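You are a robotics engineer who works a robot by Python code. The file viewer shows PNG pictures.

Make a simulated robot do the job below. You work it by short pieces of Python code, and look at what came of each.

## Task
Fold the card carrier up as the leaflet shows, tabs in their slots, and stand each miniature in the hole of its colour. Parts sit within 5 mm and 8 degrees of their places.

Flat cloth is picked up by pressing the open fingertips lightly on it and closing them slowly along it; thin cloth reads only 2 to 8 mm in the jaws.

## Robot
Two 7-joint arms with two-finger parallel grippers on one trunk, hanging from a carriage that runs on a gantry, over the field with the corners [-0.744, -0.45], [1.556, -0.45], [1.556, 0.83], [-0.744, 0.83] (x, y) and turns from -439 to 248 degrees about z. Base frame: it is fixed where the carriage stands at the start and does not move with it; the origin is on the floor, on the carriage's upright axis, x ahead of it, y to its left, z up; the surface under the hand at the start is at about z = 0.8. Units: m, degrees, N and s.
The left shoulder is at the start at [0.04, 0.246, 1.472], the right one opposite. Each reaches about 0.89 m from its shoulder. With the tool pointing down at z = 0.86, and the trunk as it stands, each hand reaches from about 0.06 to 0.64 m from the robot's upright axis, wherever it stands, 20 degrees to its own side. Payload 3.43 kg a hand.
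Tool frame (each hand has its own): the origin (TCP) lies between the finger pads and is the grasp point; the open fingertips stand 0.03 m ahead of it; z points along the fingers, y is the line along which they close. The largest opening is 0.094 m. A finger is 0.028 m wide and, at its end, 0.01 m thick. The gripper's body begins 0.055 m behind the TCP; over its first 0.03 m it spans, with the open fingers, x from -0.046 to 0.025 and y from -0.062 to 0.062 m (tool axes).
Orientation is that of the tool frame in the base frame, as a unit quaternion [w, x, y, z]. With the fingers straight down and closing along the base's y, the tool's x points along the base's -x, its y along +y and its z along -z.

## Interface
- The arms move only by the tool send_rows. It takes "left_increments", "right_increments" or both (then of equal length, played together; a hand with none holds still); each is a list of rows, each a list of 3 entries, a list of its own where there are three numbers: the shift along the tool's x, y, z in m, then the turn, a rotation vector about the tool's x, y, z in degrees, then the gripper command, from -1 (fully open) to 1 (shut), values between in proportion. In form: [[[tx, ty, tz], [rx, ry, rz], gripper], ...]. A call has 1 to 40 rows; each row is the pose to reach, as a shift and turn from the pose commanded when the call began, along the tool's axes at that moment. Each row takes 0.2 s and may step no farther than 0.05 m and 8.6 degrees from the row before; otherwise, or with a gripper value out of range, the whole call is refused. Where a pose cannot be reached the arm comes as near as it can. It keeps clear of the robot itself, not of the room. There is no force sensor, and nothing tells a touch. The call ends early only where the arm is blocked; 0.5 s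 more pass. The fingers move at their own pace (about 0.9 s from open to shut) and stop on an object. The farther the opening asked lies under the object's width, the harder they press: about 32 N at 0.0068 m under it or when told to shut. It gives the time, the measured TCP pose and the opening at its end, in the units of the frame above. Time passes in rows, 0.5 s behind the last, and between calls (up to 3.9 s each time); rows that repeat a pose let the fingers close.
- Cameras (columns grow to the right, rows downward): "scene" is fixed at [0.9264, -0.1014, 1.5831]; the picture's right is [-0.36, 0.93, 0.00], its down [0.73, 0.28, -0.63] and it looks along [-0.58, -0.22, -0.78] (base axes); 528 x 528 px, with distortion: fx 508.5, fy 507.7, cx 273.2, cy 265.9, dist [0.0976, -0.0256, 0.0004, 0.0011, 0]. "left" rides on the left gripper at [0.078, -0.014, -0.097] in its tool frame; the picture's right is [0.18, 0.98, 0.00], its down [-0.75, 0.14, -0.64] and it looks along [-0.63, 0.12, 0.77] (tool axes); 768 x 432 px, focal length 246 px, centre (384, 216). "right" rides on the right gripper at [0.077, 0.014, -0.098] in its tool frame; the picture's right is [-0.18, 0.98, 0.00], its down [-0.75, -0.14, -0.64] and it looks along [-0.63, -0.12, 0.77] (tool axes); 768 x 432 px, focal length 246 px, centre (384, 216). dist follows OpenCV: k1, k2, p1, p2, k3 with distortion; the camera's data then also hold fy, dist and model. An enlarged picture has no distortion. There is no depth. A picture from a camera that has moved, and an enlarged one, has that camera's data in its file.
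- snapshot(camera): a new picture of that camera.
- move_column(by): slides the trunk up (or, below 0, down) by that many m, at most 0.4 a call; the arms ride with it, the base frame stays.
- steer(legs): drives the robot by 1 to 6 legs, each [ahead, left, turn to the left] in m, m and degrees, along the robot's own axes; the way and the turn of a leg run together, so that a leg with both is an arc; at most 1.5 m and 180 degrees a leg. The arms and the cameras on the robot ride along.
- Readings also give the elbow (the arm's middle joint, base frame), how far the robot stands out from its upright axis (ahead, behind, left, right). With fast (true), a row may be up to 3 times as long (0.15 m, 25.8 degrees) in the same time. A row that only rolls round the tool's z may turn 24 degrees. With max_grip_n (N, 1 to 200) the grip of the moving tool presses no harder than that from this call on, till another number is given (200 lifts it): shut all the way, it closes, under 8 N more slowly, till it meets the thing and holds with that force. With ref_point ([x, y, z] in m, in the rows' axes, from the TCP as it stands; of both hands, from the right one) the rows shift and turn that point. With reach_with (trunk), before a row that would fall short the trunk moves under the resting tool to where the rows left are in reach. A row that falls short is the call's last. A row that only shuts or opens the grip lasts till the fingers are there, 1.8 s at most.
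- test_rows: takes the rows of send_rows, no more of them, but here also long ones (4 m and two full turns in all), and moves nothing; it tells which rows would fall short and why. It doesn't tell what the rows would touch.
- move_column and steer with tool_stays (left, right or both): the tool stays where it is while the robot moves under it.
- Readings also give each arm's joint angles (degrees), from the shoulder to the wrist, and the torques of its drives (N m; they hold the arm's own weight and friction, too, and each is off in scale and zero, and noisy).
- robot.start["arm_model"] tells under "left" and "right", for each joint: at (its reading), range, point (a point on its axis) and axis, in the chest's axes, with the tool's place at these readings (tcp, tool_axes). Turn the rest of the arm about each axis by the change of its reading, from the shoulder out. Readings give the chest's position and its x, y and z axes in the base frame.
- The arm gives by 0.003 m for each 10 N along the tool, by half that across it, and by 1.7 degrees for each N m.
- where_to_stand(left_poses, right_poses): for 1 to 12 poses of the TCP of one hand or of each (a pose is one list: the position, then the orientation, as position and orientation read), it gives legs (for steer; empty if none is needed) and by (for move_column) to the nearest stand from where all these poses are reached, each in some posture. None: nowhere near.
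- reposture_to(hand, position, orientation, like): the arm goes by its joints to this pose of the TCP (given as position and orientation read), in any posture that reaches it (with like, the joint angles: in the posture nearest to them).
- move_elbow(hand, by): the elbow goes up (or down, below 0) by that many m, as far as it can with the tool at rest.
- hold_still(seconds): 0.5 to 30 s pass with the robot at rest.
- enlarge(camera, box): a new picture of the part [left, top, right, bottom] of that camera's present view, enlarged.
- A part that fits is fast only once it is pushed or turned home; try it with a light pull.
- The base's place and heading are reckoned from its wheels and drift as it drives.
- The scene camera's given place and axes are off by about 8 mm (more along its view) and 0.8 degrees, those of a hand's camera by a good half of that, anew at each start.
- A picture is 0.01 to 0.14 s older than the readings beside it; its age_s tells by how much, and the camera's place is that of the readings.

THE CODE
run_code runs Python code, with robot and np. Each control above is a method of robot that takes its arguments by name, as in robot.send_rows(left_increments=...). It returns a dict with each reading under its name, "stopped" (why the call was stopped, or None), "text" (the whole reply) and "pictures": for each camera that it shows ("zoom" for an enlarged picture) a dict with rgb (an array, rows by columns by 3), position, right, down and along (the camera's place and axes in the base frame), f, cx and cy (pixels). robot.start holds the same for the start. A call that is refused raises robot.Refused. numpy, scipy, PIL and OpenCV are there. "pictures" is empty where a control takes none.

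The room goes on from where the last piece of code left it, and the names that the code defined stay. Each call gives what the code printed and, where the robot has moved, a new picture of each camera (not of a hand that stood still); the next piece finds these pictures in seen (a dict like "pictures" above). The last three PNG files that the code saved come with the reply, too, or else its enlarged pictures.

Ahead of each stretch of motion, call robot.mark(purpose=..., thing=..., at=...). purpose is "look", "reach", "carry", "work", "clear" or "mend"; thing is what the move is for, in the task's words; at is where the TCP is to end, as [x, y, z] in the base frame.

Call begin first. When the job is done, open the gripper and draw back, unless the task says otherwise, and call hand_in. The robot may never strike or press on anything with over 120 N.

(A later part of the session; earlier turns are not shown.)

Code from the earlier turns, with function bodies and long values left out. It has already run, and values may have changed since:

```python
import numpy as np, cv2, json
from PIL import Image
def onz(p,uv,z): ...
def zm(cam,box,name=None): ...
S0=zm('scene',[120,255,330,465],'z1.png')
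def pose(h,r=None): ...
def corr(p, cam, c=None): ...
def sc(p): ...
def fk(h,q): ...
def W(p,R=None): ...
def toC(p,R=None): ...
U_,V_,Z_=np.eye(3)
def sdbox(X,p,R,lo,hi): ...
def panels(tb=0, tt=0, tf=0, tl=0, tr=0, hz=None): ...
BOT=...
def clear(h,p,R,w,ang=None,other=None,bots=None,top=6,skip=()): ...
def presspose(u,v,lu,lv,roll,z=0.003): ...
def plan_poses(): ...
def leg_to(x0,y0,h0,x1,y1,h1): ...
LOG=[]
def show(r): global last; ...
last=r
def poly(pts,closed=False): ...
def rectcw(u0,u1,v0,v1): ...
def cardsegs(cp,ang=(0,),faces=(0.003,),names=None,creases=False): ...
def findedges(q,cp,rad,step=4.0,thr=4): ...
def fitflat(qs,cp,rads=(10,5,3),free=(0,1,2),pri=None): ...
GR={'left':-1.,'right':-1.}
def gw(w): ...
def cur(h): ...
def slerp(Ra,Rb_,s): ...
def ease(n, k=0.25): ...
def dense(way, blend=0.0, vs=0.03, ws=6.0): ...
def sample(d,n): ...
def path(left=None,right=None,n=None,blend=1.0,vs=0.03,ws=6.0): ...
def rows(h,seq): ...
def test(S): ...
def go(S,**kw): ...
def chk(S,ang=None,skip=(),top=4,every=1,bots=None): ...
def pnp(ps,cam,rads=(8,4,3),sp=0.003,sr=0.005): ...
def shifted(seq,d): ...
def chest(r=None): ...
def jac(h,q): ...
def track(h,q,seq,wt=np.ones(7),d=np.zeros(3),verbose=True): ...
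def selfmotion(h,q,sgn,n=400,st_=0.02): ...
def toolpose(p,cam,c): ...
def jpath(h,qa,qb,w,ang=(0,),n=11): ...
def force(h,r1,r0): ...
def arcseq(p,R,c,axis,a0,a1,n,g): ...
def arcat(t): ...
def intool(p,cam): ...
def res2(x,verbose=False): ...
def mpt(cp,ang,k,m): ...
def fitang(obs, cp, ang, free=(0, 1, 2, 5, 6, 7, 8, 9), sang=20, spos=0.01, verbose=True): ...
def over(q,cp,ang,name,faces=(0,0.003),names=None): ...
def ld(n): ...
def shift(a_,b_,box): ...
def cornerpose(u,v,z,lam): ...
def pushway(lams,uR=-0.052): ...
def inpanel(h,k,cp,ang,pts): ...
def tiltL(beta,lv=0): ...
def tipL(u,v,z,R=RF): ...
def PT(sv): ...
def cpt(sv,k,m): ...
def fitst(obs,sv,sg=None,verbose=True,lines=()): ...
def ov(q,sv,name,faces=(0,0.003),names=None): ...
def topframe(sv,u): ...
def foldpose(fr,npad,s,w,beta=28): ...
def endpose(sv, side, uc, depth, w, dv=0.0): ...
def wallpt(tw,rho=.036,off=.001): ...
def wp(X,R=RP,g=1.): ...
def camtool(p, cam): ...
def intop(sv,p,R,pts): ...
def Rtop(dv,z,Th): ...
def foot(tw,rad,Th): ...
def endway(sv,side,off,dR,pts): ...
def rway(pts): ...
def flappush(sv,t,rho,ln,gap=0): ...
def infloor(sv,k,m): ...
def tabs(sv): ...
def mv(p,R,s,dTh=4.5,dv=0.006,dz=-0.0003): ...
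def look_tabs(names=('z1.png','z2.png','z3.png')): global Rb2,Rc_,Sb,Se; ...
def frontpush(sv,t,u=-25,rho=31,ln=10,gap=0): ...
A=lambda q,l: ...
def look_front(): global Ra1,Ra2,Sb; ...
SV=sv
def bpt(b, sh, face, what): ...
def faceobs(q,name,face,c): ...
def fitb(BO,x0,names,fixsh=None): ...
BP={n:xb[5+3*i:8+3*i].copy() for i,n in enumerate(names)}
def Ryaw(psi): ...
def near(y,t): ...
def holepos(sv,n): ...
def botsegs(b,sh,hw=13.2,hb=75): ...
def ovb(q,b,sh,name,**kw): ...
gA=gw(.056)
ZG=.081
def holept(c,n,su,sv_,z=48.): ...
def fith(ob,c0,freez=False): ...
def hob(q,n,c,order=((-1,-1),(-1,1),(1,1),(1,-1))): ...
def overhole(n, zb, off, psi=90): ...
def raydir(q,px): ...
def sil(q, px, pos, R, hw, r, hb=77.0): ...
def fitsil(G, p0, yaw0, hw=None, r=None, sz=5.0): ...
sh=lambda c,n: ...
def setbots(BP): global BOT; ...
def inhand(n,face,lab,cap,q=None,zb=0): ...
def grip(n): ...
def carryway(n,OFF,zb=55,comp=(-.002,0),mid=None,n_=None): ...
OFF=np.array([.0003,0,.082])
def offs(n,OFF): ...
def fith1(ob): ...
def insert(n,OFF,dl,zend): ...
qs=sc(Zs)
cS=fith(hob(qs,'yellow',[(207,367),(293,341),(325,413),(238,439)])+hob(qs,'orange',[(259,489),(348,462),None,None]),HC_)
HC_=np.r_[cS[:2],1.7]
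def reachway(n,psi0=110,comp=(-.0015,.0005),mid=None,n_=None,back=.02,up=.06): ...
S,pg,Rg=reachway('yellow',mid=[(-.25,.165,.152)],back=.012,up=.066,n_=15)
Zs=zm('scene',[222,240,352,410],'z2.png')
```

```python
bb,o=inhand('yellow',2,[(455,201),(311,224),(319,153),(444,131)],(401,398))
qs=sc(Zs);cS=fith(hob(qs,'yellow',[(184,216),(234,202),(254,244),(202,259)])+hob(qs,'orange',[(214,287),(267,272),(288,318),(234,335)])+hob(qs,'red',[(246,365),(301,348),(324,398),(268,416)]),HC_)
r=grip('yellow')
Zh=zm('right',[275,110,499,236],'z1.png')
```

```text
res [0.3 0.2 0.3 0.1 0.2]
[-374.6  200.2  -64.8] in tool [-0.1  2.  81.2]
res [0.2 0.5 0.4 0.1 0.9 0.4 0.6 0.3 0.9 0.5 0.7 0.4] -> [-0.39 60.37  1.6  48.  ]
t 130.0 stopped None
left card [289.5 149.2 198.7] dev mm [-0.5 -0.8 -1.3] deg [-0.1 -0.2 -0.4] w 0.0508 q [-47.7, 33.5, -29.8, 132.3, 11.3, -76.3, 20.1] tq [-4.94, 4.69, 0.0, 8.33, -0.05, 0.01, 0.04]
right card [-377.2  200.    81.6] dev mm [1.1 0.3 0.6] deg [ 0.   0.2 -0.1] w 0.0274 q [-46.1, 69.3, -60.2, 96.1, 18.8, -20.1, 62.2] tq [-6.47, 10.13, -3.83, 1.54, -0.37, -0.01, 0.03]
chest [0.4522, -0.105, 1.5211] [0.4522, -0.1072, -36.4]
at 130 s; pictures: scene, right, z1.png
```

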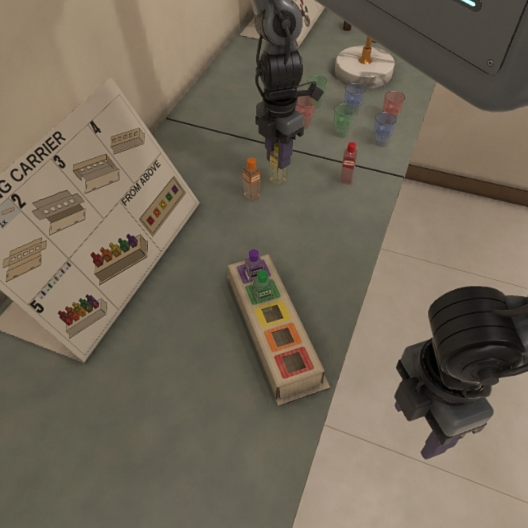

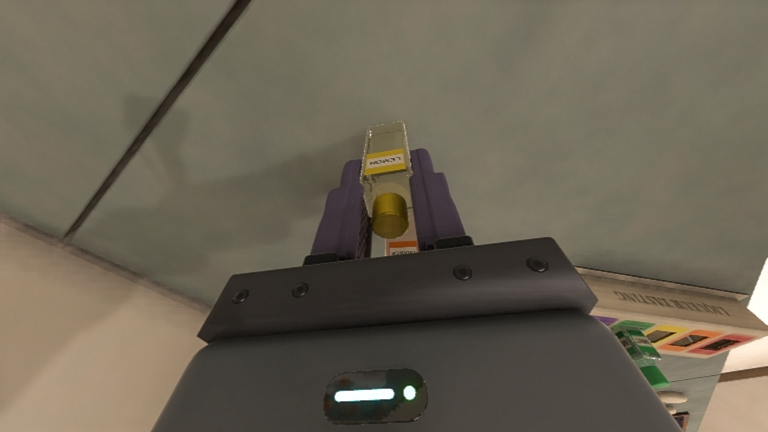

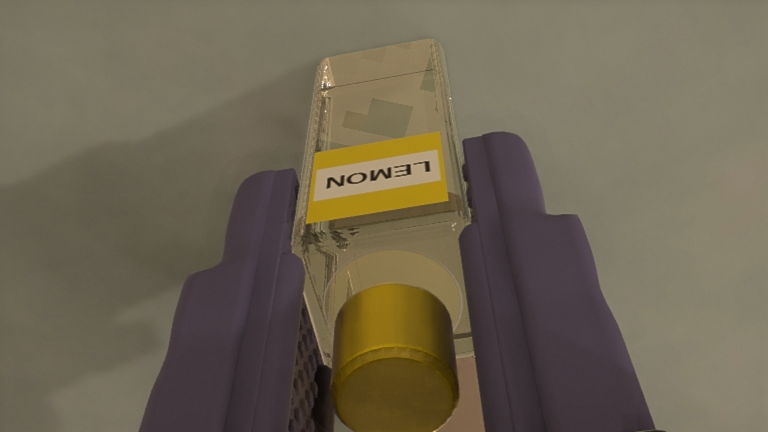

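```python
HC_=np.array([-.25,60.3,1.65])
OFF=np.array([.0002,0,.0815])
S=carryway('yellow',OFF,zb=54,mid=[(-.29,.205,.14)],comp=(-.0024,0),n_=17)
for p,R,g in S['right']: print((p*1000).round(),end=' ')
def botclear(S,n,OFF):
    best=1e9
    for p,R,g in S['right']:
        f=(p+R@OFF)*1000
        for k,b in BP.items():
            if k!=n and f[2]<105: best=min(best,np.linalg.norm(f[:2]-b[:2])-28)
    print('least gap to other miniatures',round(best,1))
botclear(S,'yellow',OFF);B_={k:v for k,v in BOT.items() if k!='yellow'};chk(S,ang=SV,top=4,bots=B_)
t=test(S)
if 'every row is in reach' in t['text']:
    robot.mark(purpose='carry',thing='yellow miniature',at=list(W(overhole('yellow',3,OFF)[0])))
    r=go(S);d=offs('yellow',OFF)
    Zh=zm('right',[320,100,448,172],'z1.png');Zs=zm('scene',[250,278,300,328],'z2.png');Zl=zm('left',[30,70,158,160],'z3.png')
```

```text
[-378.  200.   90.] [-376.  200.  106.] [-362.  201.  120.] [-330.  203.  129.] [-293.  203.  138.] [-256.  197.  141.] [-219.  188.  143.] [-182.  178.  144.] [-145.  169.  146.] [-108.  160.  147.] [-70. 151. 149.] [-33. 142. 150.] [ -7. 124. 151.] [ -4.  94. 152.] [ -3.  72. 149.] [ -3.  60. 144.] [ -3.  60. 136.] least gap to other miniatures 19.5
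right 17 [((30.6, 16), ('tip-', 'green')), ((40.1, 16), ('tip+', 'green')), ((43.4, 2), ('tip-', 'orange')), ((43.9, 16), ('fin-', 'green'))]
every row is in reach
t 133.9 stopped None
left card [289.8 149.1 198.9] dev mm [-0.2 -0.9 -1.1] deg [-0.1 -0.2 -0.4] w 0.0508 q [-47.7, 33.4, -29.7, 132.2, 11.2, -76.2, 20.1] tq [-5.32, 3.64, 0.45, 8.1, -0.17, -0.01, 0.0]
right card [ -1.5  60.  135.1] dev mm [ 1.1 -0.1 -0.4] deg [-0.2  0.1  0.2] w 0.0271 q [-29.9, 24.3, -51.3, 114.7, 38.9, -74.6, 29.3] tq [-2.81, 1.13, -2.33, 7.99, -0.2, -0.12, 0.03]
chest [0.4509, -0.1058, 1.5212] [0.4522, -0.1071, -36.4]
foot - hole [-1.4 -0.3  5.6]
at 134 s; pictures: scene, right, z1.png, z2.png, z3.png
```

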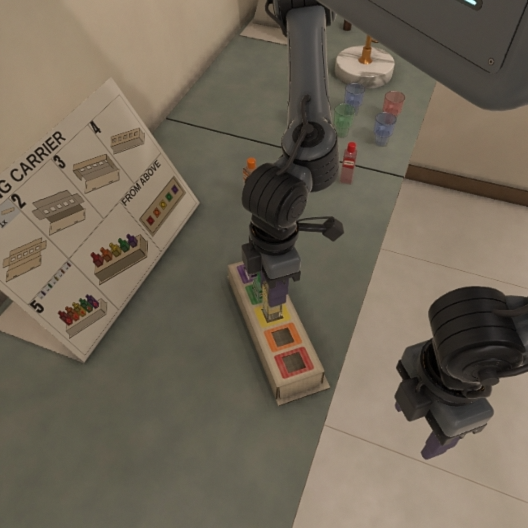

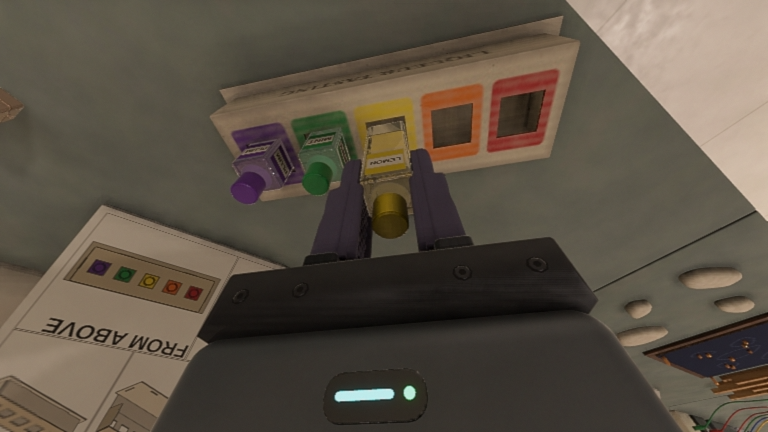

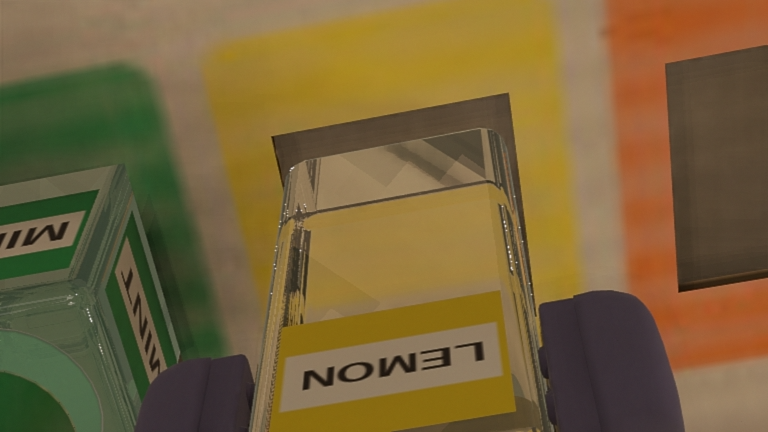

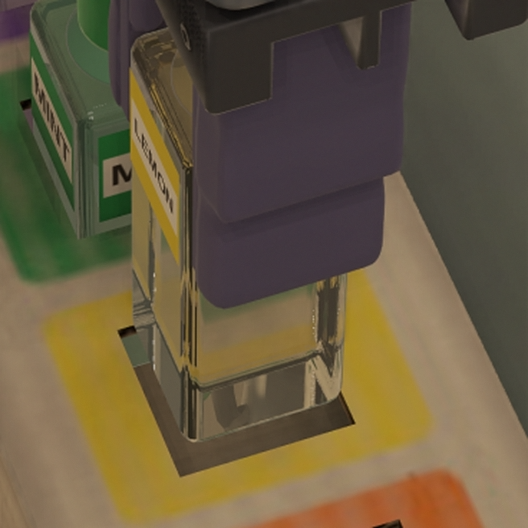

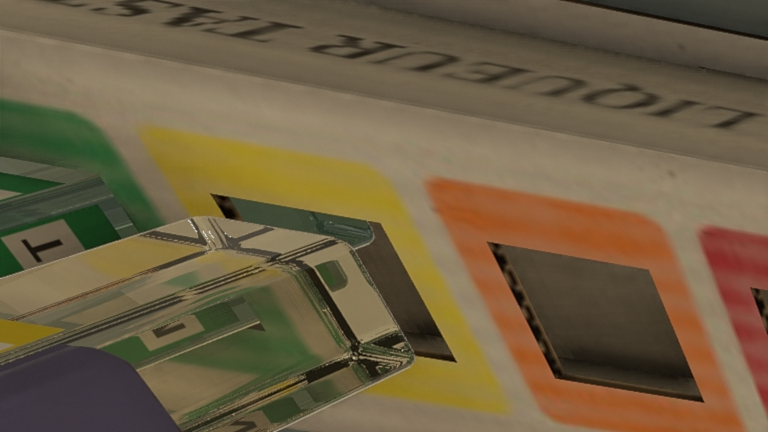

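```python
qh=corr(Zh,'right');qs=sc(Zs);ql=corr(Zl,'left')
sR=fith1(hob(qh,'yellow',[None,(271,136),(509,93),None]));sS=fith1(hob(qs,'yellow',[(118,329),None,(356,423),(180,477)]));sL=fith1(hob(ql,'yellow',[None,(210,194),(379,222),(457,362)]))
G=[(qh,sR,[(330,153),(400,141),(470,129),(282,200),(270,280),(258,360),(515,180),(530,270),(546,380),(296,163),(498,132)]),
   (qs,sS,[(225,434),(280,420),(325,406),(346,300),(343,370),(132,200),(133,290),(150,350),(176,415)]),
   (ql,sL,[(240,221),(310,233),(370,282),(400,330),(370,386),(290,422),(100,245)])]
pa,Ra=toC(*pose('right',last));pb=(pa+Ra@OFF)*1000
x=fitsil(G,pb,HC_[2],hw=13.8,r=3.);e=x[:3]-holept(HC_,'yellow',0,0)*1000;print(x.round(2),e.round(1))
if np.abs(e[:2]).max()<1.6:
    ok=insert('yellow',OFF,[-e[0]*.8-.3,-e[1]*.8],.085)
    Zh=zm('right',[275,110,499,236],'z1.png');Zs=zm('scene',[222,260,352,410],'z2.png')
```

```text
res [ 0.2 -0.1 -0.2  0. ] [0.87 1.06]
res [ 0.2  0.3 -0.3 -0.   0.1 -0.2] [ 0.01 -0.06]
res [ 0.2 -0.1  0.1  0.2 -0.3 -0.2] [-0.04  0.  ]
res [ 0.1  0.  -0.1  0.2  0.3  0.4  0.3  0.2 -0.1 -0.  -0.   0.1  0.6  0.5  0.   0.   0.2  0.2 -0.4 -0.1 -0.1 -0.1 -0.4 -0.   0.3  0.   0.1]
[-0.02 60.53 52.77  1.79 14.    2.  ] [0.2 0.2 4.8]
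t 134.9 stopped None
left card [289.8 149.2 198.9] dev mm [-0.2 -0.8 -1.1] deg [-0.1 -0.2 -0.4] w 0.0508 q [-47.7, 33.4, -29.7, 132.2, 11.2, -76.2, 20.1] tq [-5.2, 3.72, 0.53, 7.81, -0.17, 0.09, 0.06]
right card [ -0.8  60.1 123.9] dev mm [2.3 0.1 0.4] deg [0.  0.  0.2] w 0.0271 q [-31.6, 22.3, -48.4, 112.5, 36.0, -72.6, 29.1] tq [-2.71, 1.03, -2.55, 8.09, -0.14, -0.18, 0.04]
chest [0.4509, -0.1058, 1.5212] [0.4522, -0.1072, -36.4]
foot - hole [-0.6 -0.  -5.6]
t 136.1 stopped None
left card [289.9 149.1 198.9] dev mm [-0.1 -0.9 -1.1] deg [-0.1 -0.2 -0.4] w 0.0508 q [-47.7, 33.4, -29.8, 132.2, 11.2, -76.2, 20.1] tq [-5.55, 3.6, 0.46, 7.91, -0.21, 0.01, 0.05]
right card [-1.5 59.1 86.1] dev mm [ 1.6 -0.9  1.1] deg [-0.2  0.1  0.2] w 0.0271 q [-33.6, 17.1, -41.5, 105.3, 28.0, -67.1, 29.6] tq [-3.84, -0.09, -2.73, 7.41, -0.21, -0.1, 0.04]
chest [0.4509, -0.1058, 1.5212] [0.4522, -0.1071, -36.4]
foot - hole [ -1.4  -1.3 -43.4]
t 136.9 stopped None
left card [289.8 149.2 198.9] dev mm [-0.2 -0.8 -1.1] deg [-0.1 -0.2 -0.4] w 0.0508 q [-47.7, 33.4, -29.7, 132.2, 11.2, -76.2, 20.1] tq [-5.06, 3.74, 0.39, 7.67, -0.2, 0.02, 0.09]
right card [-1.3 59.3 86.3] dev mm [ 1.8 -0.6  1.3] deg [-0.2  0.1  0.2] w 0.0381 q [-33.6, 17.1, -41.5, 105.4, 28.1, -67.1, 29.6] tq [-3.42, 0.62, -2.46, 7.3, -0.15, -0.19, 0.0]
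chest [0.4509, -0.1057, 1.5212] [0.4522, -0.1071, -36.4]
at 137 s; pictures: scene, right, z1.png, z2.png
```

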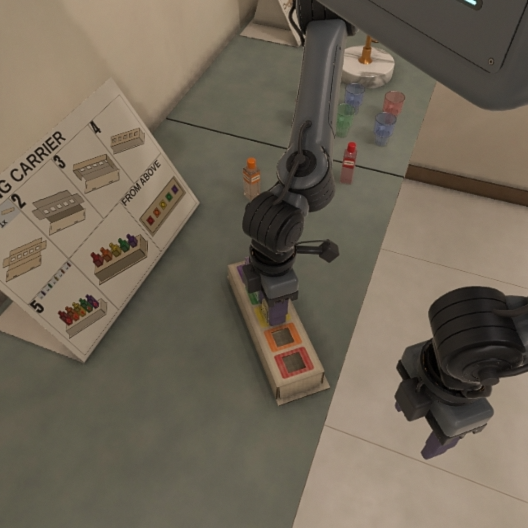

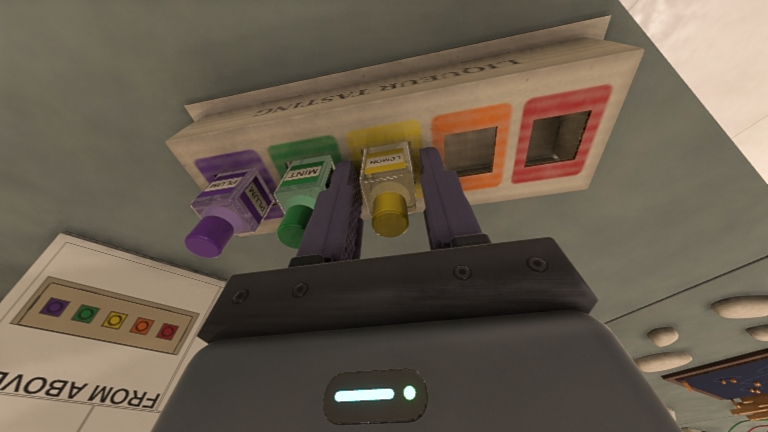

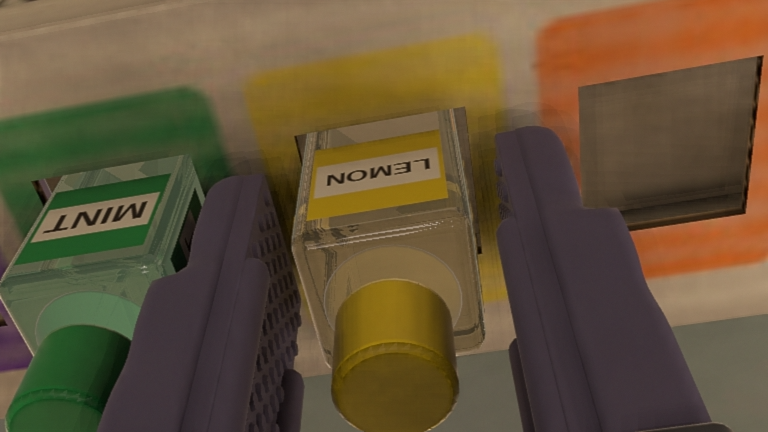

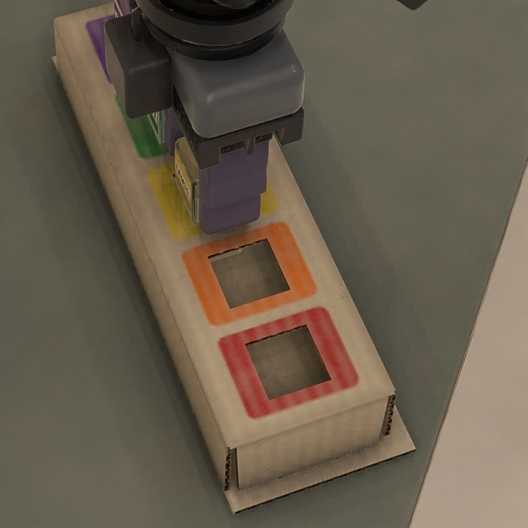

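```python
BP['yellow']=np.r_[holept(HC_,'yellow',0,0)[:2]*1000,HC_[2]];BP['orange']=np.array([-345.8,128.4,-69.3]);setbots(BP)
S,pg,Rg=reachway('orange',mid=[(-.09,.125,.143)],back=.006,up=.064,n_=16,comp=(-.0015,0))
for p,R,g in S['right']: print((p*1000).round(),round(g,2),end=' ')
print();chk(S,ang=SV,top=12);t=test(S)
if 'every row is in reach' in t['text']:
    robot.mark(purpose='reach',thing='orange miniature',at=list(W(pg)))
    r=go(S)
    Zh=zm('right',[275,110,499,236],'z1.png');Zs=zm('scene',[250,305,330,385],'z2.png')
```

```text
[-3. 67. 91.] 0.19 [ -3.  80. 102.] 0.19 [ -9.  96. 116.] 0.19 [-34. 109. 128.] -0.19 [-69. 119. 137.] -0.19 [-105.  125.  143.] -0.19 [-141.  125.  143.] -0.19 [-178.  124.  144.] -0.19 [-215.  124.  144.] -0.19 [-252.  124.  144.] -0.19 [-289.  123.  145.] -0.19 [-325.  123.  145.] -0.19 [-344.  124.  131.] -0.19 [-347.  127.  107.] -0.19 [-347.  128.   90.] -0.19 [-347.  128.   81.] -0.19 
right 16 [((0.0, 0), ('tip+', 'yellow')), ((0.1, 0), ('tip-', 'green')), ((3.8, 0), ('tip-', 'yellow')), ((4.1, 0), ('fin-', 'green')), ((7.3, 0), ('fin+', 'yellow')), ((8.6, 14), ('tip+', 'orange')), ((9.0, 15), ('fin+', 'orange')), ((11.4, 14), ('tip-', 'orange')), ((11.7, 15), ('fin-', 'orange')), ((12.8, 0), ('fin-', 'yellow')), ((13.3, 0), ('tip+', 'top')), ((13.8, 0), ('tip-', 'top'))]
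every row is in reach
t 140.6 stopped None
left card [289.7 149.1 198.9] dev mm [-0.3 -0.9 -1.1] deg [-0.1 -0.2 -0.4] w 0.0508 q [-47.7, 33.8, -29.9, 132.7, 11.4, -76.5, 20.2] tq [-5.65, 3.44, 0.33, 8.46, -0.29, -0.07, 0.02]
right card [-346.1  128.3   81.9] dev mm [ 1.2 -0.1  0.9] deg [0.  0.2 0.1] w 0.0562 q [-45.5, 71.0, -48.9, 102.2, 6.5, -25.5, 68.3] tq [-4.2, 11.02, -1.54, 2.84, -0.33, -0.24, 0.09]
chest [0.4517, -0.1056, 1.5177] [0.4522, -0.1071, -36.4]
at 141 s; pictures: scene, right, z1.png, z2.png
```

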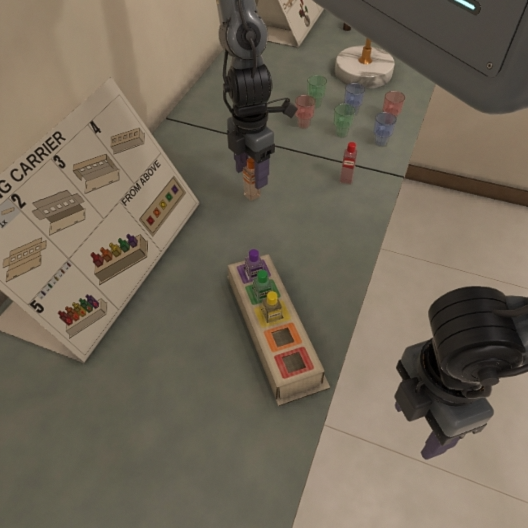

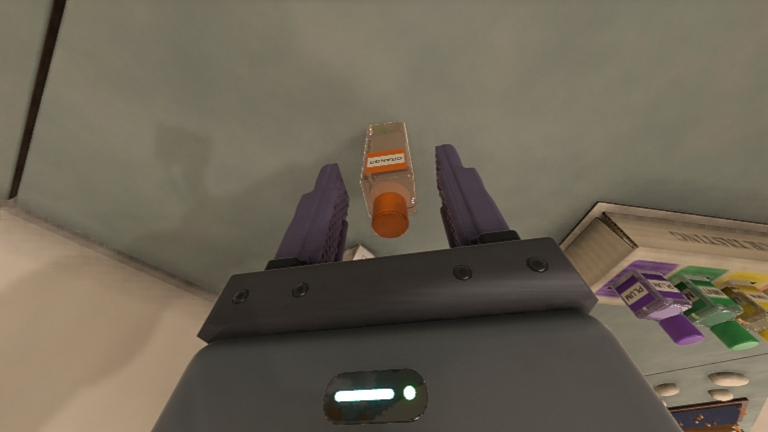

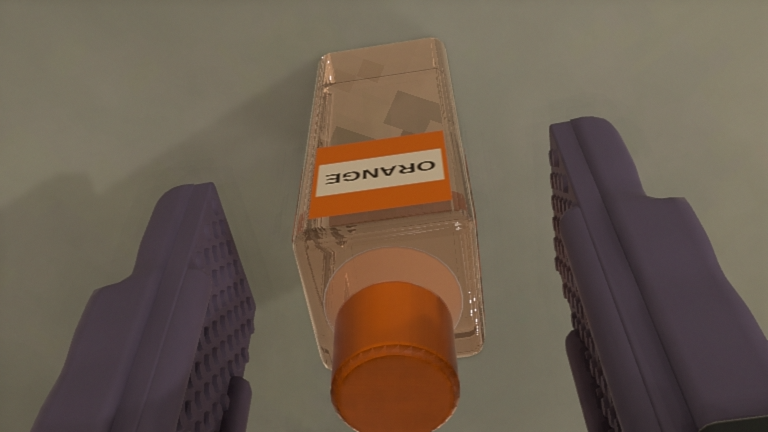

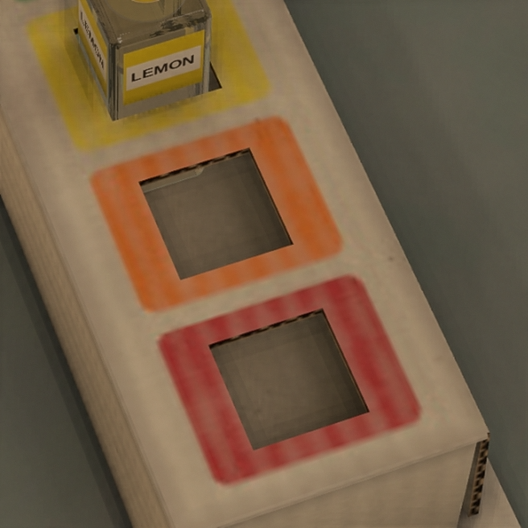

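```python
Ze=zm('right',[545,190,705,290],'z2.png')
bb,o=inhand('orange',2,[(451,199),(308,218),(316,148),(443,130)],(395,394))
qs=sc(Zs);cS=fith(hob(qs,'orange',[(138,183),(250,148),(294,244),(181,280)])+hob(qs,'red',[(208,345),(324,309),(370,412),(253,450)]),HC_)
r=grip('orange')
Zh=zm('right',[275,110,499,236],'z1.png')
```

```text
res [0.2 0.3 0.4 0.4 0.4]
[-344.3  128.   -70.7] in tool [-1.1  1.8 81.9]
res [0.5 0.1 0.3 0.2 0.5 0.3 0.2 0.2] -> [-0.44 60.29  1.76 48.  ]
t 142.2 stopped None
left card [289.8 149.2 198.9] dev mm [-0.2 -0.8 -1.1] deg [-0.1 -0.2 -0.4] w 0.0508 q [-47.7, 33.8, -29.9, 132.7, 11.4, -76.5, 20.2] tq [-5.19, 4.3, 0.26, 8.35, -0.19, 0.0, 0.0]
right card [-345.1  126.8   82.5] dev mm [ 2.2 -1.6  1.5] deg [0.  0.  0.1] w 0.0273 q [-45.5, 71.1, -48.8, 102.1, 6.3, -25.2, 68.5] tq [-4.43, 11.16, -1.59, 1.82, -0.21, -0.18, 0.04]
chest [0.4517, -0.1055, 1.5177] [0.4522, -0.1071, -36.4]
at 142 s; pictures: scene, right, z2.png, z1.png
```

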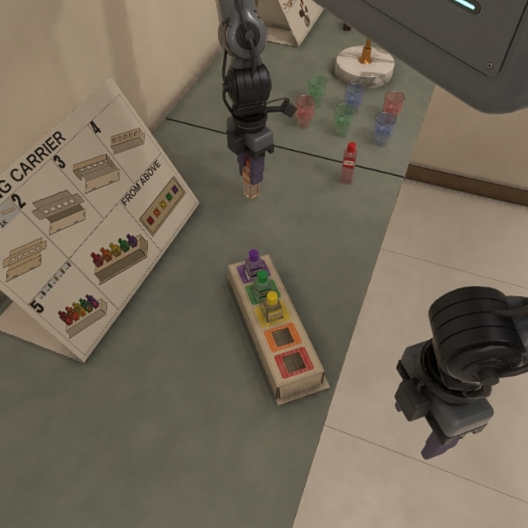

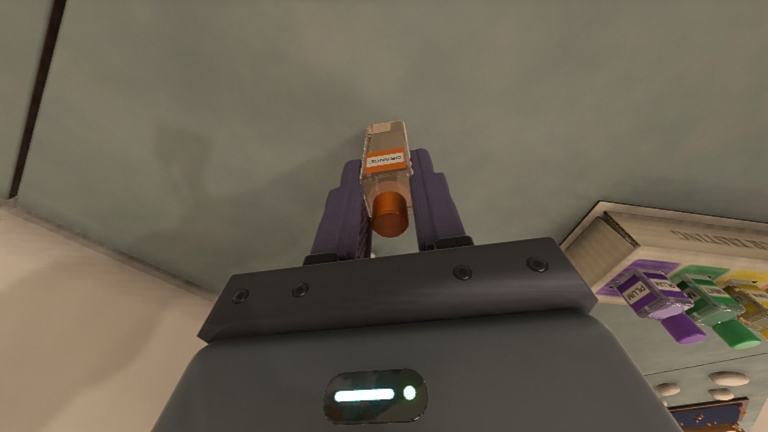

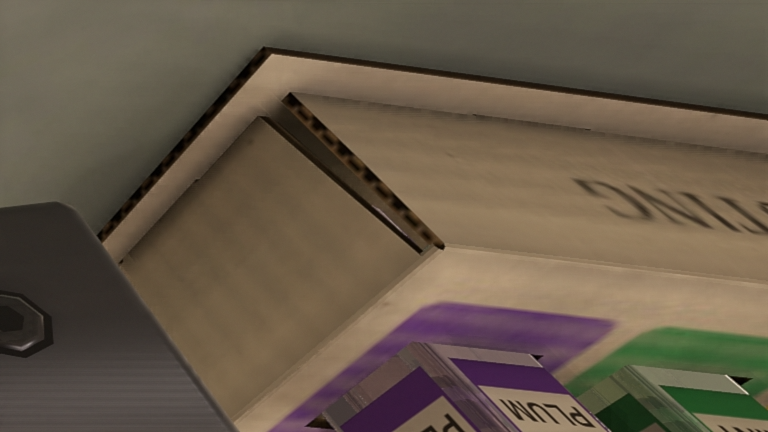

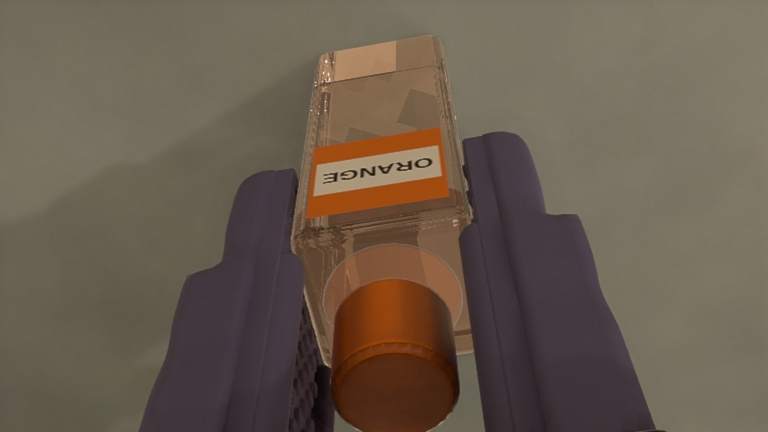

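```python
HC_=np.array([-.4,60.3,1.72])
OFF=np.array([.0007,0,.0823])
S=carryway('orange',OFF,zb=54,mid=[(-.25,.148,.145)],comp=(-.0024,0),n_=17)
for p,R,g in S['right']: print((p*1000).round(),end=' ')
botclear(S,'orange',OFF);B_={k:v for k,v in BOT.items() if k!='orange'};chk(S,ang=SV,top=4,bots=B_)
t=test(S)
if 'every row is in reach' in t['text']:
    robot.mark(purpose='carry',thing='orange miniature',at=list(W(overhole('orange',3,OFF)[0])))
    r=go(S);d=offs('orange',OFF)
    Zh=zm('right',[320,100,448,172],'z1.png');Zs=zm('scene',[259,301,309,351],'z2.png');Zl=zm('left',[70,85,198,175],'z3.png')
```

```text
[-347.  128.   91.] [-344.  129.  106.] [-330.  132.  121.] [-299.  138.  131.] [-261.  145.  141.] [-223.  147.  146.] [-184.  145.  147.] [-144.  144.  148.] [-105.  142.  149.] [-66. 141. 150.] [-27. 139. 151.] [ 12. 137. 151.] [ 42. 126. 152.] [ 46.  97. 152.] [ 47.  74. 150.] [ 47.  61. 145.] [ 47.  61. 136.] least gap to other miniatures 19.5
right 17 [((30.8, 16), ('tip-', 'yellow')), ((40.2, 16), ('tip+', 'yellow')), ((44.5, 16), ('fin-', 'yellow')), ((53.9, 16), ('fin+', 'yellow'))]
every row is in reach
t 146.0 stopped None
left card [289.8 149.1 198.9] dev mm [-0.2 -0.9 -1.1] deg [-0.1 -0.2 -0.4] w 0.0508 q [-47.7, 33.5, -29.8, 132.3, 11.3, -76.3, 20.1] tq [-4.8, 4.18, -0.07, 8.21, -0.1, 0.06, 0.11]
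right card [ 47.8  59.3 135.6] dev mm [ 0.6 -1.8 -0.7] deg [ 0.1 -0.2  0. ] w 0.0273 q [-20.5, 19.9, -62.4, 109.6, 52.4, -78.1, 24.6] tq [-2.62, -1.4, -2.43, 7.4, -0.26, -0.12, 0.05]
chest [0.4508, -0.1064, 1.52] [0.4522, -0.1071, -36.4]
foot - hole [-1.5 -1.7  5.3]
at 146 s; pictures: scene, right, z1.png, z2.png, z3.png
```

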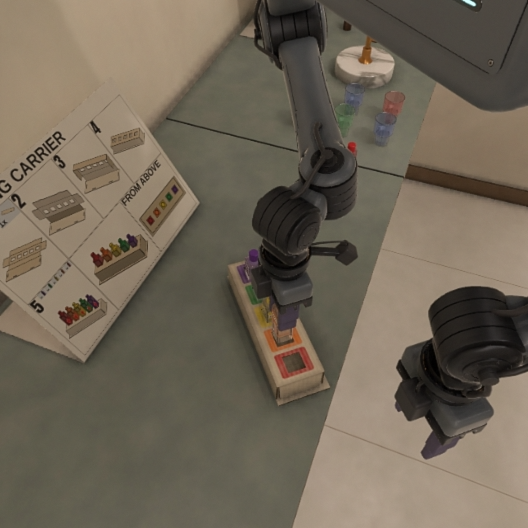

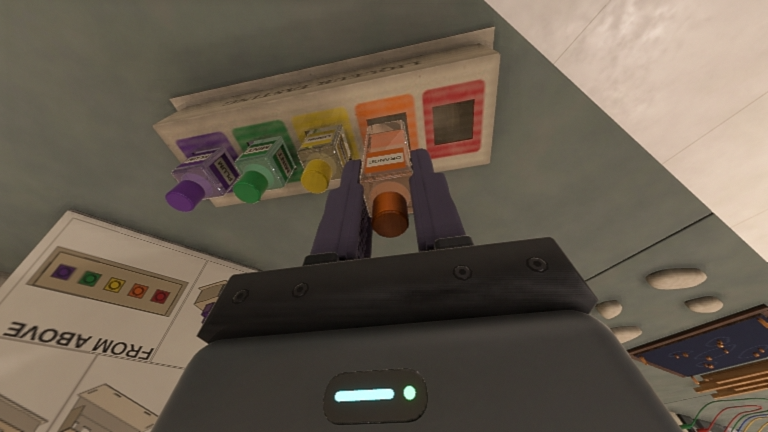

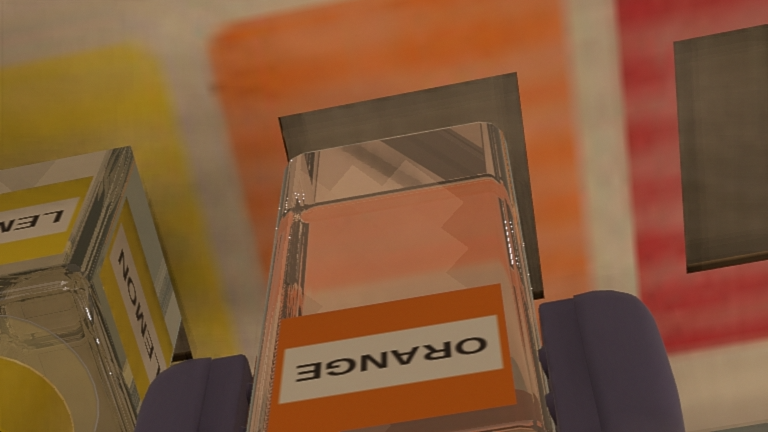

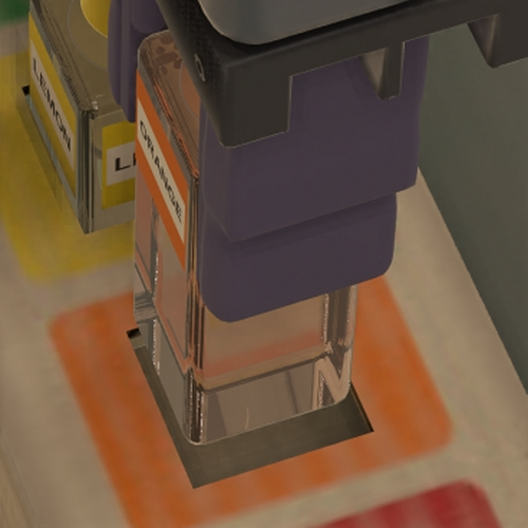

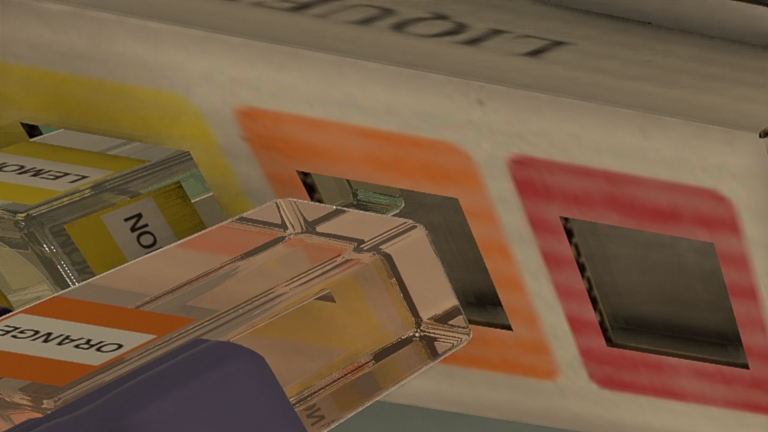

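```python
qh=corr(Zh,'right');qs=sc(Zs);ql=corr(Zl,'left')
sR=fith1(hob(qh,'orange',[None,(278,117),(517,72),(543,298)]));sS=fith1(hob(qs,'orange',[(125,331),None,(374,432),(194,489)]));sL=fith1(hob(ql,'orange',[None,(296,170),(457,198),(513,331)]))
G=[(qh,sR,[(330,148),(400,136),(470,123),(281,200),(269,280),(257,360),(516,180),(531,270),(546,380),(295,158),(499,127)]),
   (qs,sS,[(230,436),(280,422),(330,407),(357,310),(353,370),(135,200),(134,290),(155,372),(178,425)]),
   (ql,sL,[(320,204),(390,217),(440,265),(462,310),(430,368),(360,409),(200,233)])]
pa,Ra=toC(*pose('right',last));pb=(pa+Ra@OFF)*1000
x=fitsil(G,pb,HC_[2],hw=13.8,r=3.);e=x[:3]-holept(HC_,'orange',0,0)*1000;print(x.round(2),e.round(1))
```

```text
res [ 0.3  0.1 -0.2  0.2 -0.1 -0.3] [ 0.52 -1.47]
res [ 0.4  0.3 -0.3 -0.1 -0.1 -0.2] [ 0.05 -0.13]
res [ 0.2  0.1  0.   0.1 -0.2 -0.3] [-0.04 -0.03]
res [ 0.2  0.1  0.1  0.3  0.4  0.5  0.3  0.2 -0.2  0.1  0.1 -0.1  0.1  0.2  0.3  0.3  0.   0.   0.3  0.2 -0.1 -0.2 -0.4 -0.   0.6  0.2 -0.1]
[48.47 60.68 53.55  1.59 14.    2.  ] [-1.1 -1.1  5.6]
at 146 s; pictures: none, as the robot has not moved
```

```python
ok=insert('orange',OFF,[.3,.5],.0855)
Zh=zm('right',[275,110,499,236],'z1.png');Zs=zm('scene',[222,260,352,410],'z2.png')
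```

```text
t 147.0 stopped None
left card [290.  149.4 198.9] dev mm [-0.  -0.6 -1.1] deg [-0.1 -0.2 -0.4] w 0.0508 q [-47.7, 33.5, -29.8, 132.3, 11.3, -76.3, 20.1] tq [-5.06, 4.3, 0.08, 8.27, -0.21, 0.11, 0.03]
right card [ 48.8  61.9 125.2] dev mm [1.3 0.3 0.9] deg [-0.  -0.3 -0.1] w 0.0273 q [-23.0, 17.9, -58.9, 107.5, 49.2, -75.7, 24.4] tq [-1.67, -0.99, -2.56, 7.92, -0.07, -0.06, 0.02]
chest [0.4508, -0.1063, 1.52] [0.4522, -0.1071, -36.4]
foot - hole [-0.4  0.8 -5.1]
t 148.3 stopped None
left card [289.9 149.1 198.9] dev mm [-0.1 -0.9 -1.1] deg [-0.1 -0.2 -0.4] w 0.0508 q [-47.7, 33.5, -29.8, 132.3, 11.3, -76.3, 20.1] tq [-5.73, 3.32, -0.12, 8.44, -0.16, 0.02, 0.0]
right card [48.6 61.  85.7] dev mm [ 1.1 -0.6  0.2] deg [-0.  -0.3 -0.1] w 0.0273 q [-27.7, 12.3, -49.2, 100.4, 38.7, -68.7, 25.1] tq [-2.69, -2.19, -3.29, 7.14, -0.21, -0.08, 0.02]
chest [0.4509, -0.1064, 1.52] [0.4522, -0.1072, -36.4]
foot - hole [ -0.6  -0.1 -44.6]
t 149.0 stopped None
left card [289.8 149.2 198.9] dev mm [-0.2 -0.8 -1.1] deg [-0.1 -0.2 -0.4] w 0.0508 q [-47.7, 33.5, -29.8, 132.3, 11.3, -76.3, 20.1] tq [-4.83, 3.47, -0.01, 8.38, -0.15, 0.0, 0.08]
right card [48.8 61.4 85.7] dev mm [ 1.3 -0.2  0.2] deg [-0.  -0.3 -0.1] w 0.0382 q [-27.7, 12.3, -49.3, 100.4, 38.7, -68.6, 25.1] tq [-2.48, -1.4, -3.03, 7.08, -0.21, -0.17, 0.01]
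chest [0.4508, -0.1063, 1.52] [0.4522, -0.1071, -36.4]
at 149 s; pictures: scene, right, z1.png, z2.png
```

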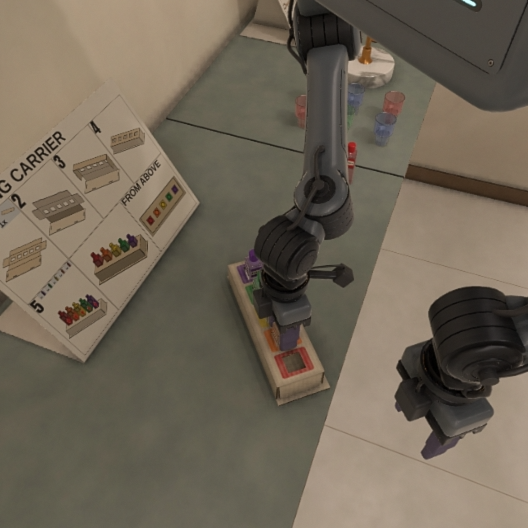

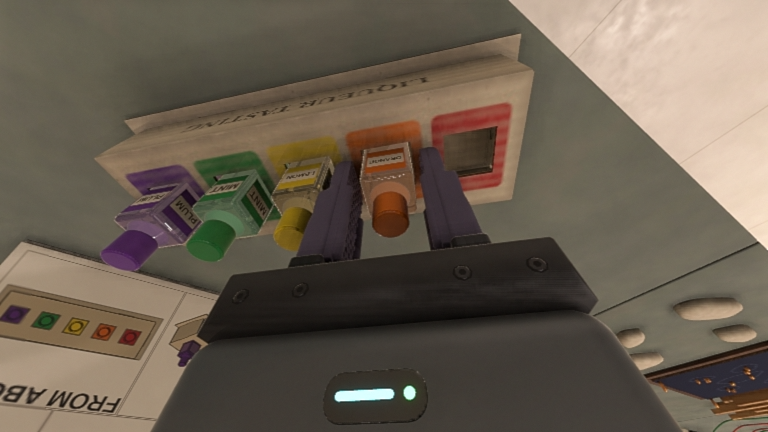

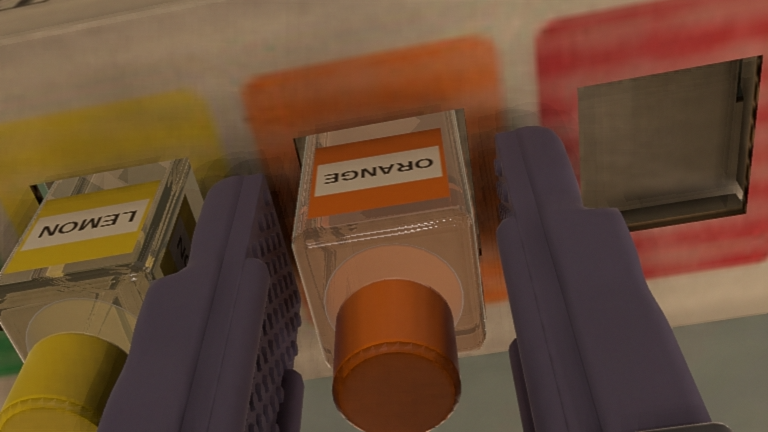

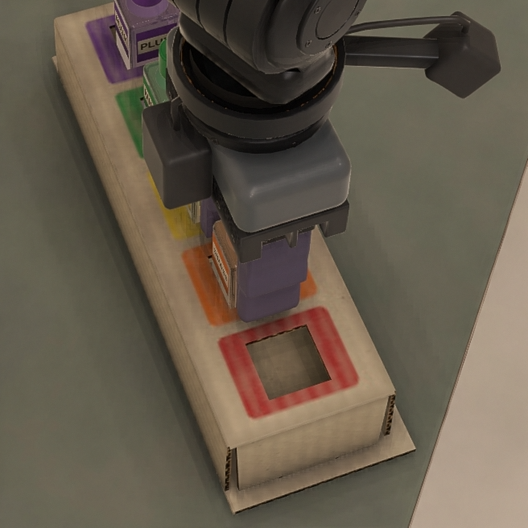

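```python
BP['orange']=np.r_[holept(HC_,'orange',0,0)[:2]*1000,HC_[2]];setbots(BP)
qs0=sc(seen['scene']) if 'scene' in seen else None
for nm,px in(('stand base',(365,66)),('blue cup',(384,141)),('green cup',(342,133)),('red cup',(304,124))): print(nm,np.round(onz(qs0,px,0.8),3))
print([ (l['t'],l.get('right_elbow')) for l in LOG[-22:] if 'right_elbow' in l] or [k for k in LOG[-1]])
S,pg,Rg=reachway('red',psi0=70,mid=[(-.06,.16,.14)],back=.02,up=.06,n_=18,comp=(-.0015,0))
for p,R,g in S['right']: print((p*1000).round(),round(g,2),end=' ')
print();chk(S,ang=SV,top=12);t=test(S)
o=track('right',np.radians(last['right_joint angles']),S['right']);c,Rb=chest()
for i in (8,12,17):
    p,R,pts,axs=fk('right',o[i][0]);print(np.degrees(o[i][0]).round(),round(o[i][1],4),(c+pts@Rb.T)[[3,5]].round(3).tolist())
Image.fromarray(S0['rgb']).save('z1.png')
```

```text
stand base [[-0.452 -0.333  0.8  ]]
blue cup [[-0.133 -0.201  0.8  ]]
green cup [[-0.128 -0.307  0.8  ]]
red cup [[-0.129 -0.408  0.8  ]]
[(110.6, [0.1125, -0.2973, 1.2691]), (111.6, [0.1149, -0.2896, 1.2674]), (112.9, [0.1288, -0.2745, 1.2574]), (113.6, [0.1288, -0.2745, 1.2574]), (116.6, [0.0537, -0.3688, 1.3368]), (118.8, [0.0536, -0.3677, 1.3334]), (121.7, [0.0841, -0.3688, 1.297]), (122.7, [0.0908, -0.3696, 1.2917]), (124.1, [0.1055, -0.3704, 1.2788]), (125.4, [0.1042, -0.3721, 1.2792]), (128.9, [0.0805, -0.5183, 1.4081]), (130.0, [0.0785, -0.5192, 1.4077]), (133.9, [0.1526, -0.3363, 1.2368]), (134.9, [0.153, -0.3235, 1.235]), (136.1, [0.1614, -0.2944, 1.2342]), (136.9, [0.1614, -0.2944, 1.2342]), (140.6, [0.0906, -0.5283, 1.4097]), (142.2, [0.0872, -0.5315, 1.412]), (146.0, [0.2046, -0.3351, 1.2074]), (147.0, [0.198, -0.3202, 1.213]), (148.3, [0.1988, -0.2842, 1.2125]), (149.0, [0.1988, -0.2842, 1.2125])]
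[47. 69. 92.] 0.19 [ 47.  82. 103.] 0.19 [ 42. 100. 116.] 0.19 [ 19. 117. 125.] -0.19 [-15. 136. 131.] -0.19 [-50. 155. 138.] -0.19 [-85. 175. 140.] -0.19 [-119.  196.  140.] -0.19 [-153.  217.  140.] -0.19 [-187.  238.  140.] -0.19 [-222.  259.  141.] -0.19 [-256.  280.  141.] -0.19 [-290.  301.  141.] -0.19 [-323.  322.  141.] -0.19 [-337.  336.  129.] -0.19 [-334.  345.  107.] -0.19 [-331.  350.   91.] -0.19 [-331.  350.   81.] -0.19 
right 18 [((0.0, 0), ('tip+', 'orange')), ((0.8, 0), ('tip-', 'yellow')), ((3.1, 0), ('tip-', 'orange')), ((4.8, 0), ('fin-', 'yellow')), ((8.1, 0), ('fin+', 'orange')), ((8.7, 16), ('tip+', 'red')), ((9.1, 17), ('fin+', 'red')), ((11.3, 16), ('tip-', 'red')), ((11.6, 17), ('fin-', 'red')), ((12.1, 0), ('fin-', 'orange')), ((13.4, 0), ('tip+', 'top')), ((13.9, 0), ('tip-', 'top'))]
every row is in reach
[-62.  41. -42. 119.  32. -46.  64.] 0.0 [[0.032, -0.358, 1.373], [0.259, -0.239, 1.131]]
[-66.  58. -53. 107.  35. -26.  92.] 0.0017 [[0.033, -0.446, 1.421], [0.1, -0.261, 1.131]]
[-60.  50. -56.  87.  32. -16. 100.] 0.0 [[0.034, -0.408, 1.387], [0.037, -0.249, 1.071]]
at 149 s; pictures: scene, z1.png
```

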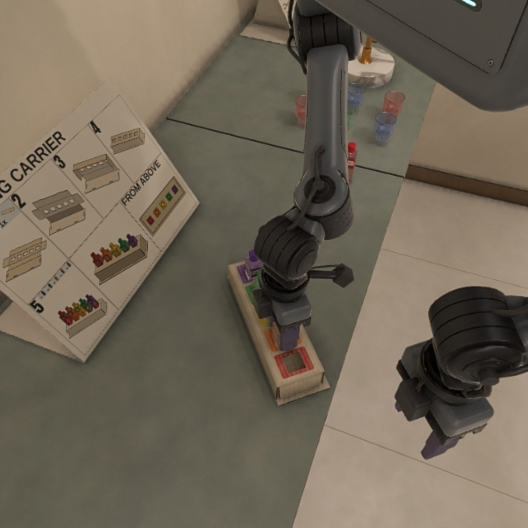

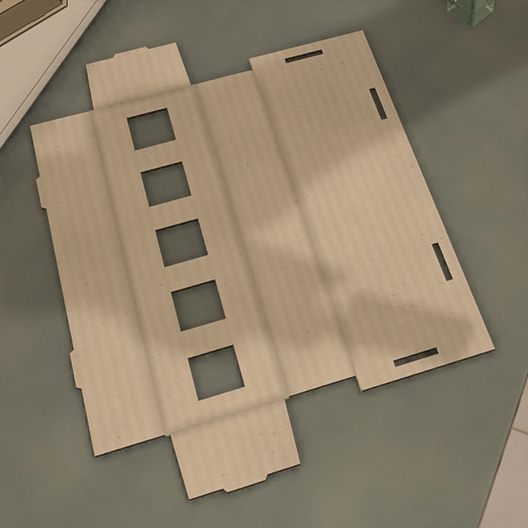

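```python
robot.mark(purpose='reach',thing='red miniature',at=list(W(pg)))
r=go(S)
Zh=zm('right',[275,110,499,236],'z1.png');Zs=zm('scene',[260,330,330,400],'z2.png')
```

```text
t 153.1 stopped None
left card [290.  149.4 198.9] dev mm [-0.  -0.6 -1.1] deg [-0.1 -0.2 -0.4] w 0.0508 q [-47.7, 33.5, -29.8, 132.2, 11.3, -76.2, 20.1] tq [-5.33, 3.51, 0.51, 8.04, -0.24, 0.06, 0.03]
right card [-329.8  347.5   81. ] dev mm [ 1.3 -2.3  0. ] deg [ 0.  -0.1 -0. ] w 0.0559 q [-49.2, 53.8, -73.3, 86.0, 37.5, -19.3, 107.9] tq [-11.68, 8.31, -6.41, 1.51, -0.23, -0.21, -0.01]
chest [0.4508, -0.1063, 1.5205] [0.4522, -0.1071, -36.4]
at 153 s; pictures: scene, right, z1.png, z2.png
```

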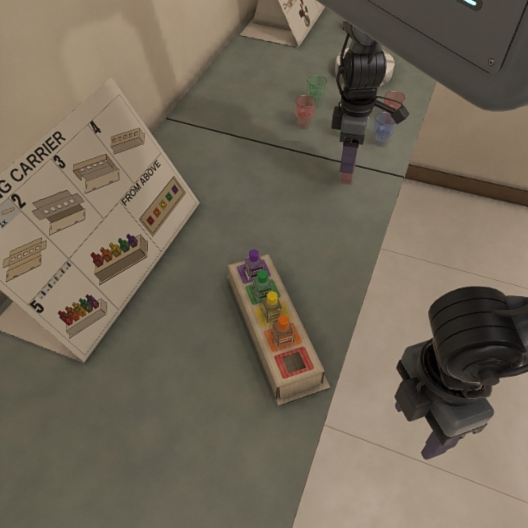

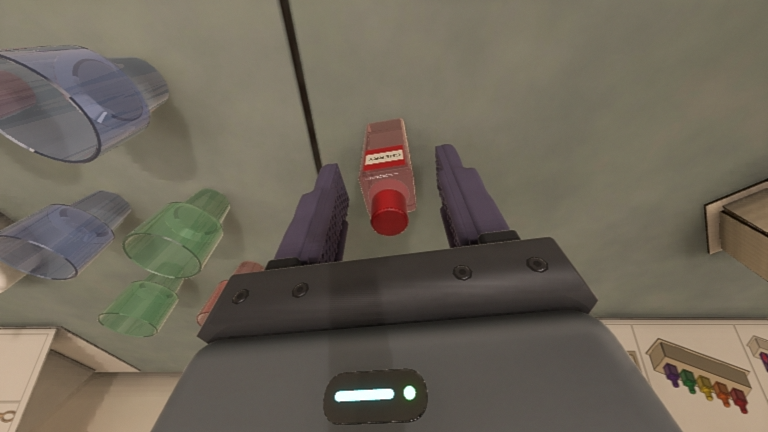

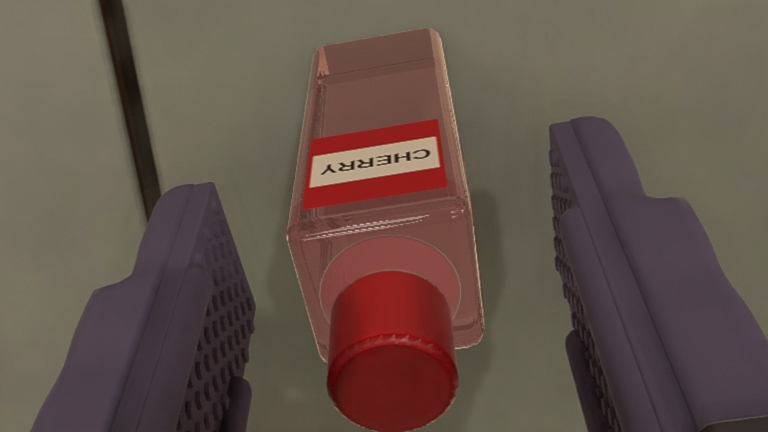

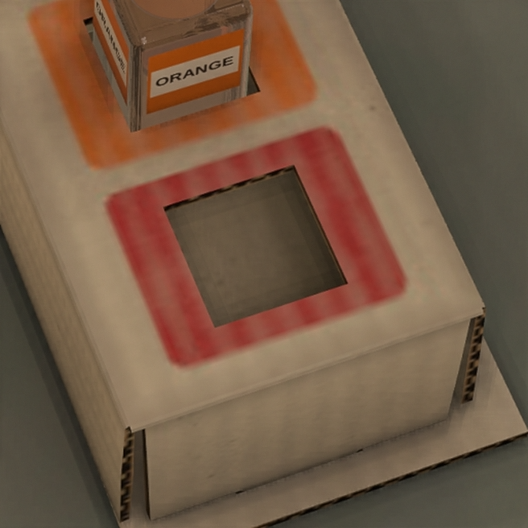

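```python
bb,o=inhand('red',1,[(448,186),(302,208),(312,140),(438,119)],(392,388))
qs=sc(Zs);sS=fith1(hob(qs,'red',[(163,208),(296,166),(348,283),(216,327)]))
r=grip('red')
Zh=zm('right',[275,110,499,236],'z1.png')
```

```text
res [0.4 0.4 0.2 0.2 0.7]
[-328.   349.7  -30.5] in tool [ 2.8  0.3 81. ]
res [ 0.4 -0.  -0.3 -0.  -0.1  0.  -0.1 -0. ] [0.01 0.23]
t 154.2 stopped None
left card [289.8 149.2 198.8] dev mm [-0.2 -0.8 -1.2] deg [-0.1 -0.2 -0.4] w 0.0508 q [-47.7, 33.5, -29.8, 132.2, 11.3, -76.2, 20.1] tq [-4.5, 4.3, -0.05, 7.72, -0.2, 0.06, 0.12]
right card [-330.   347.4   81.8] dev mm [ 1.1 -2.4  0.8] deg [-0.   0.1  0.1] w 0.0272 q [-49.3, 53.9, -73.2, 86.3, 37.4, -19.9, 107.8] tq [-11.76, 7.52, -6.17, 1.01, -0.19, -0.16, 0.01]
chest [0.4508, -0.1064, 1.5205] [0.4522, -0.1071, -36.4]
at 154 s; pictures: scene, right, z1.png
```

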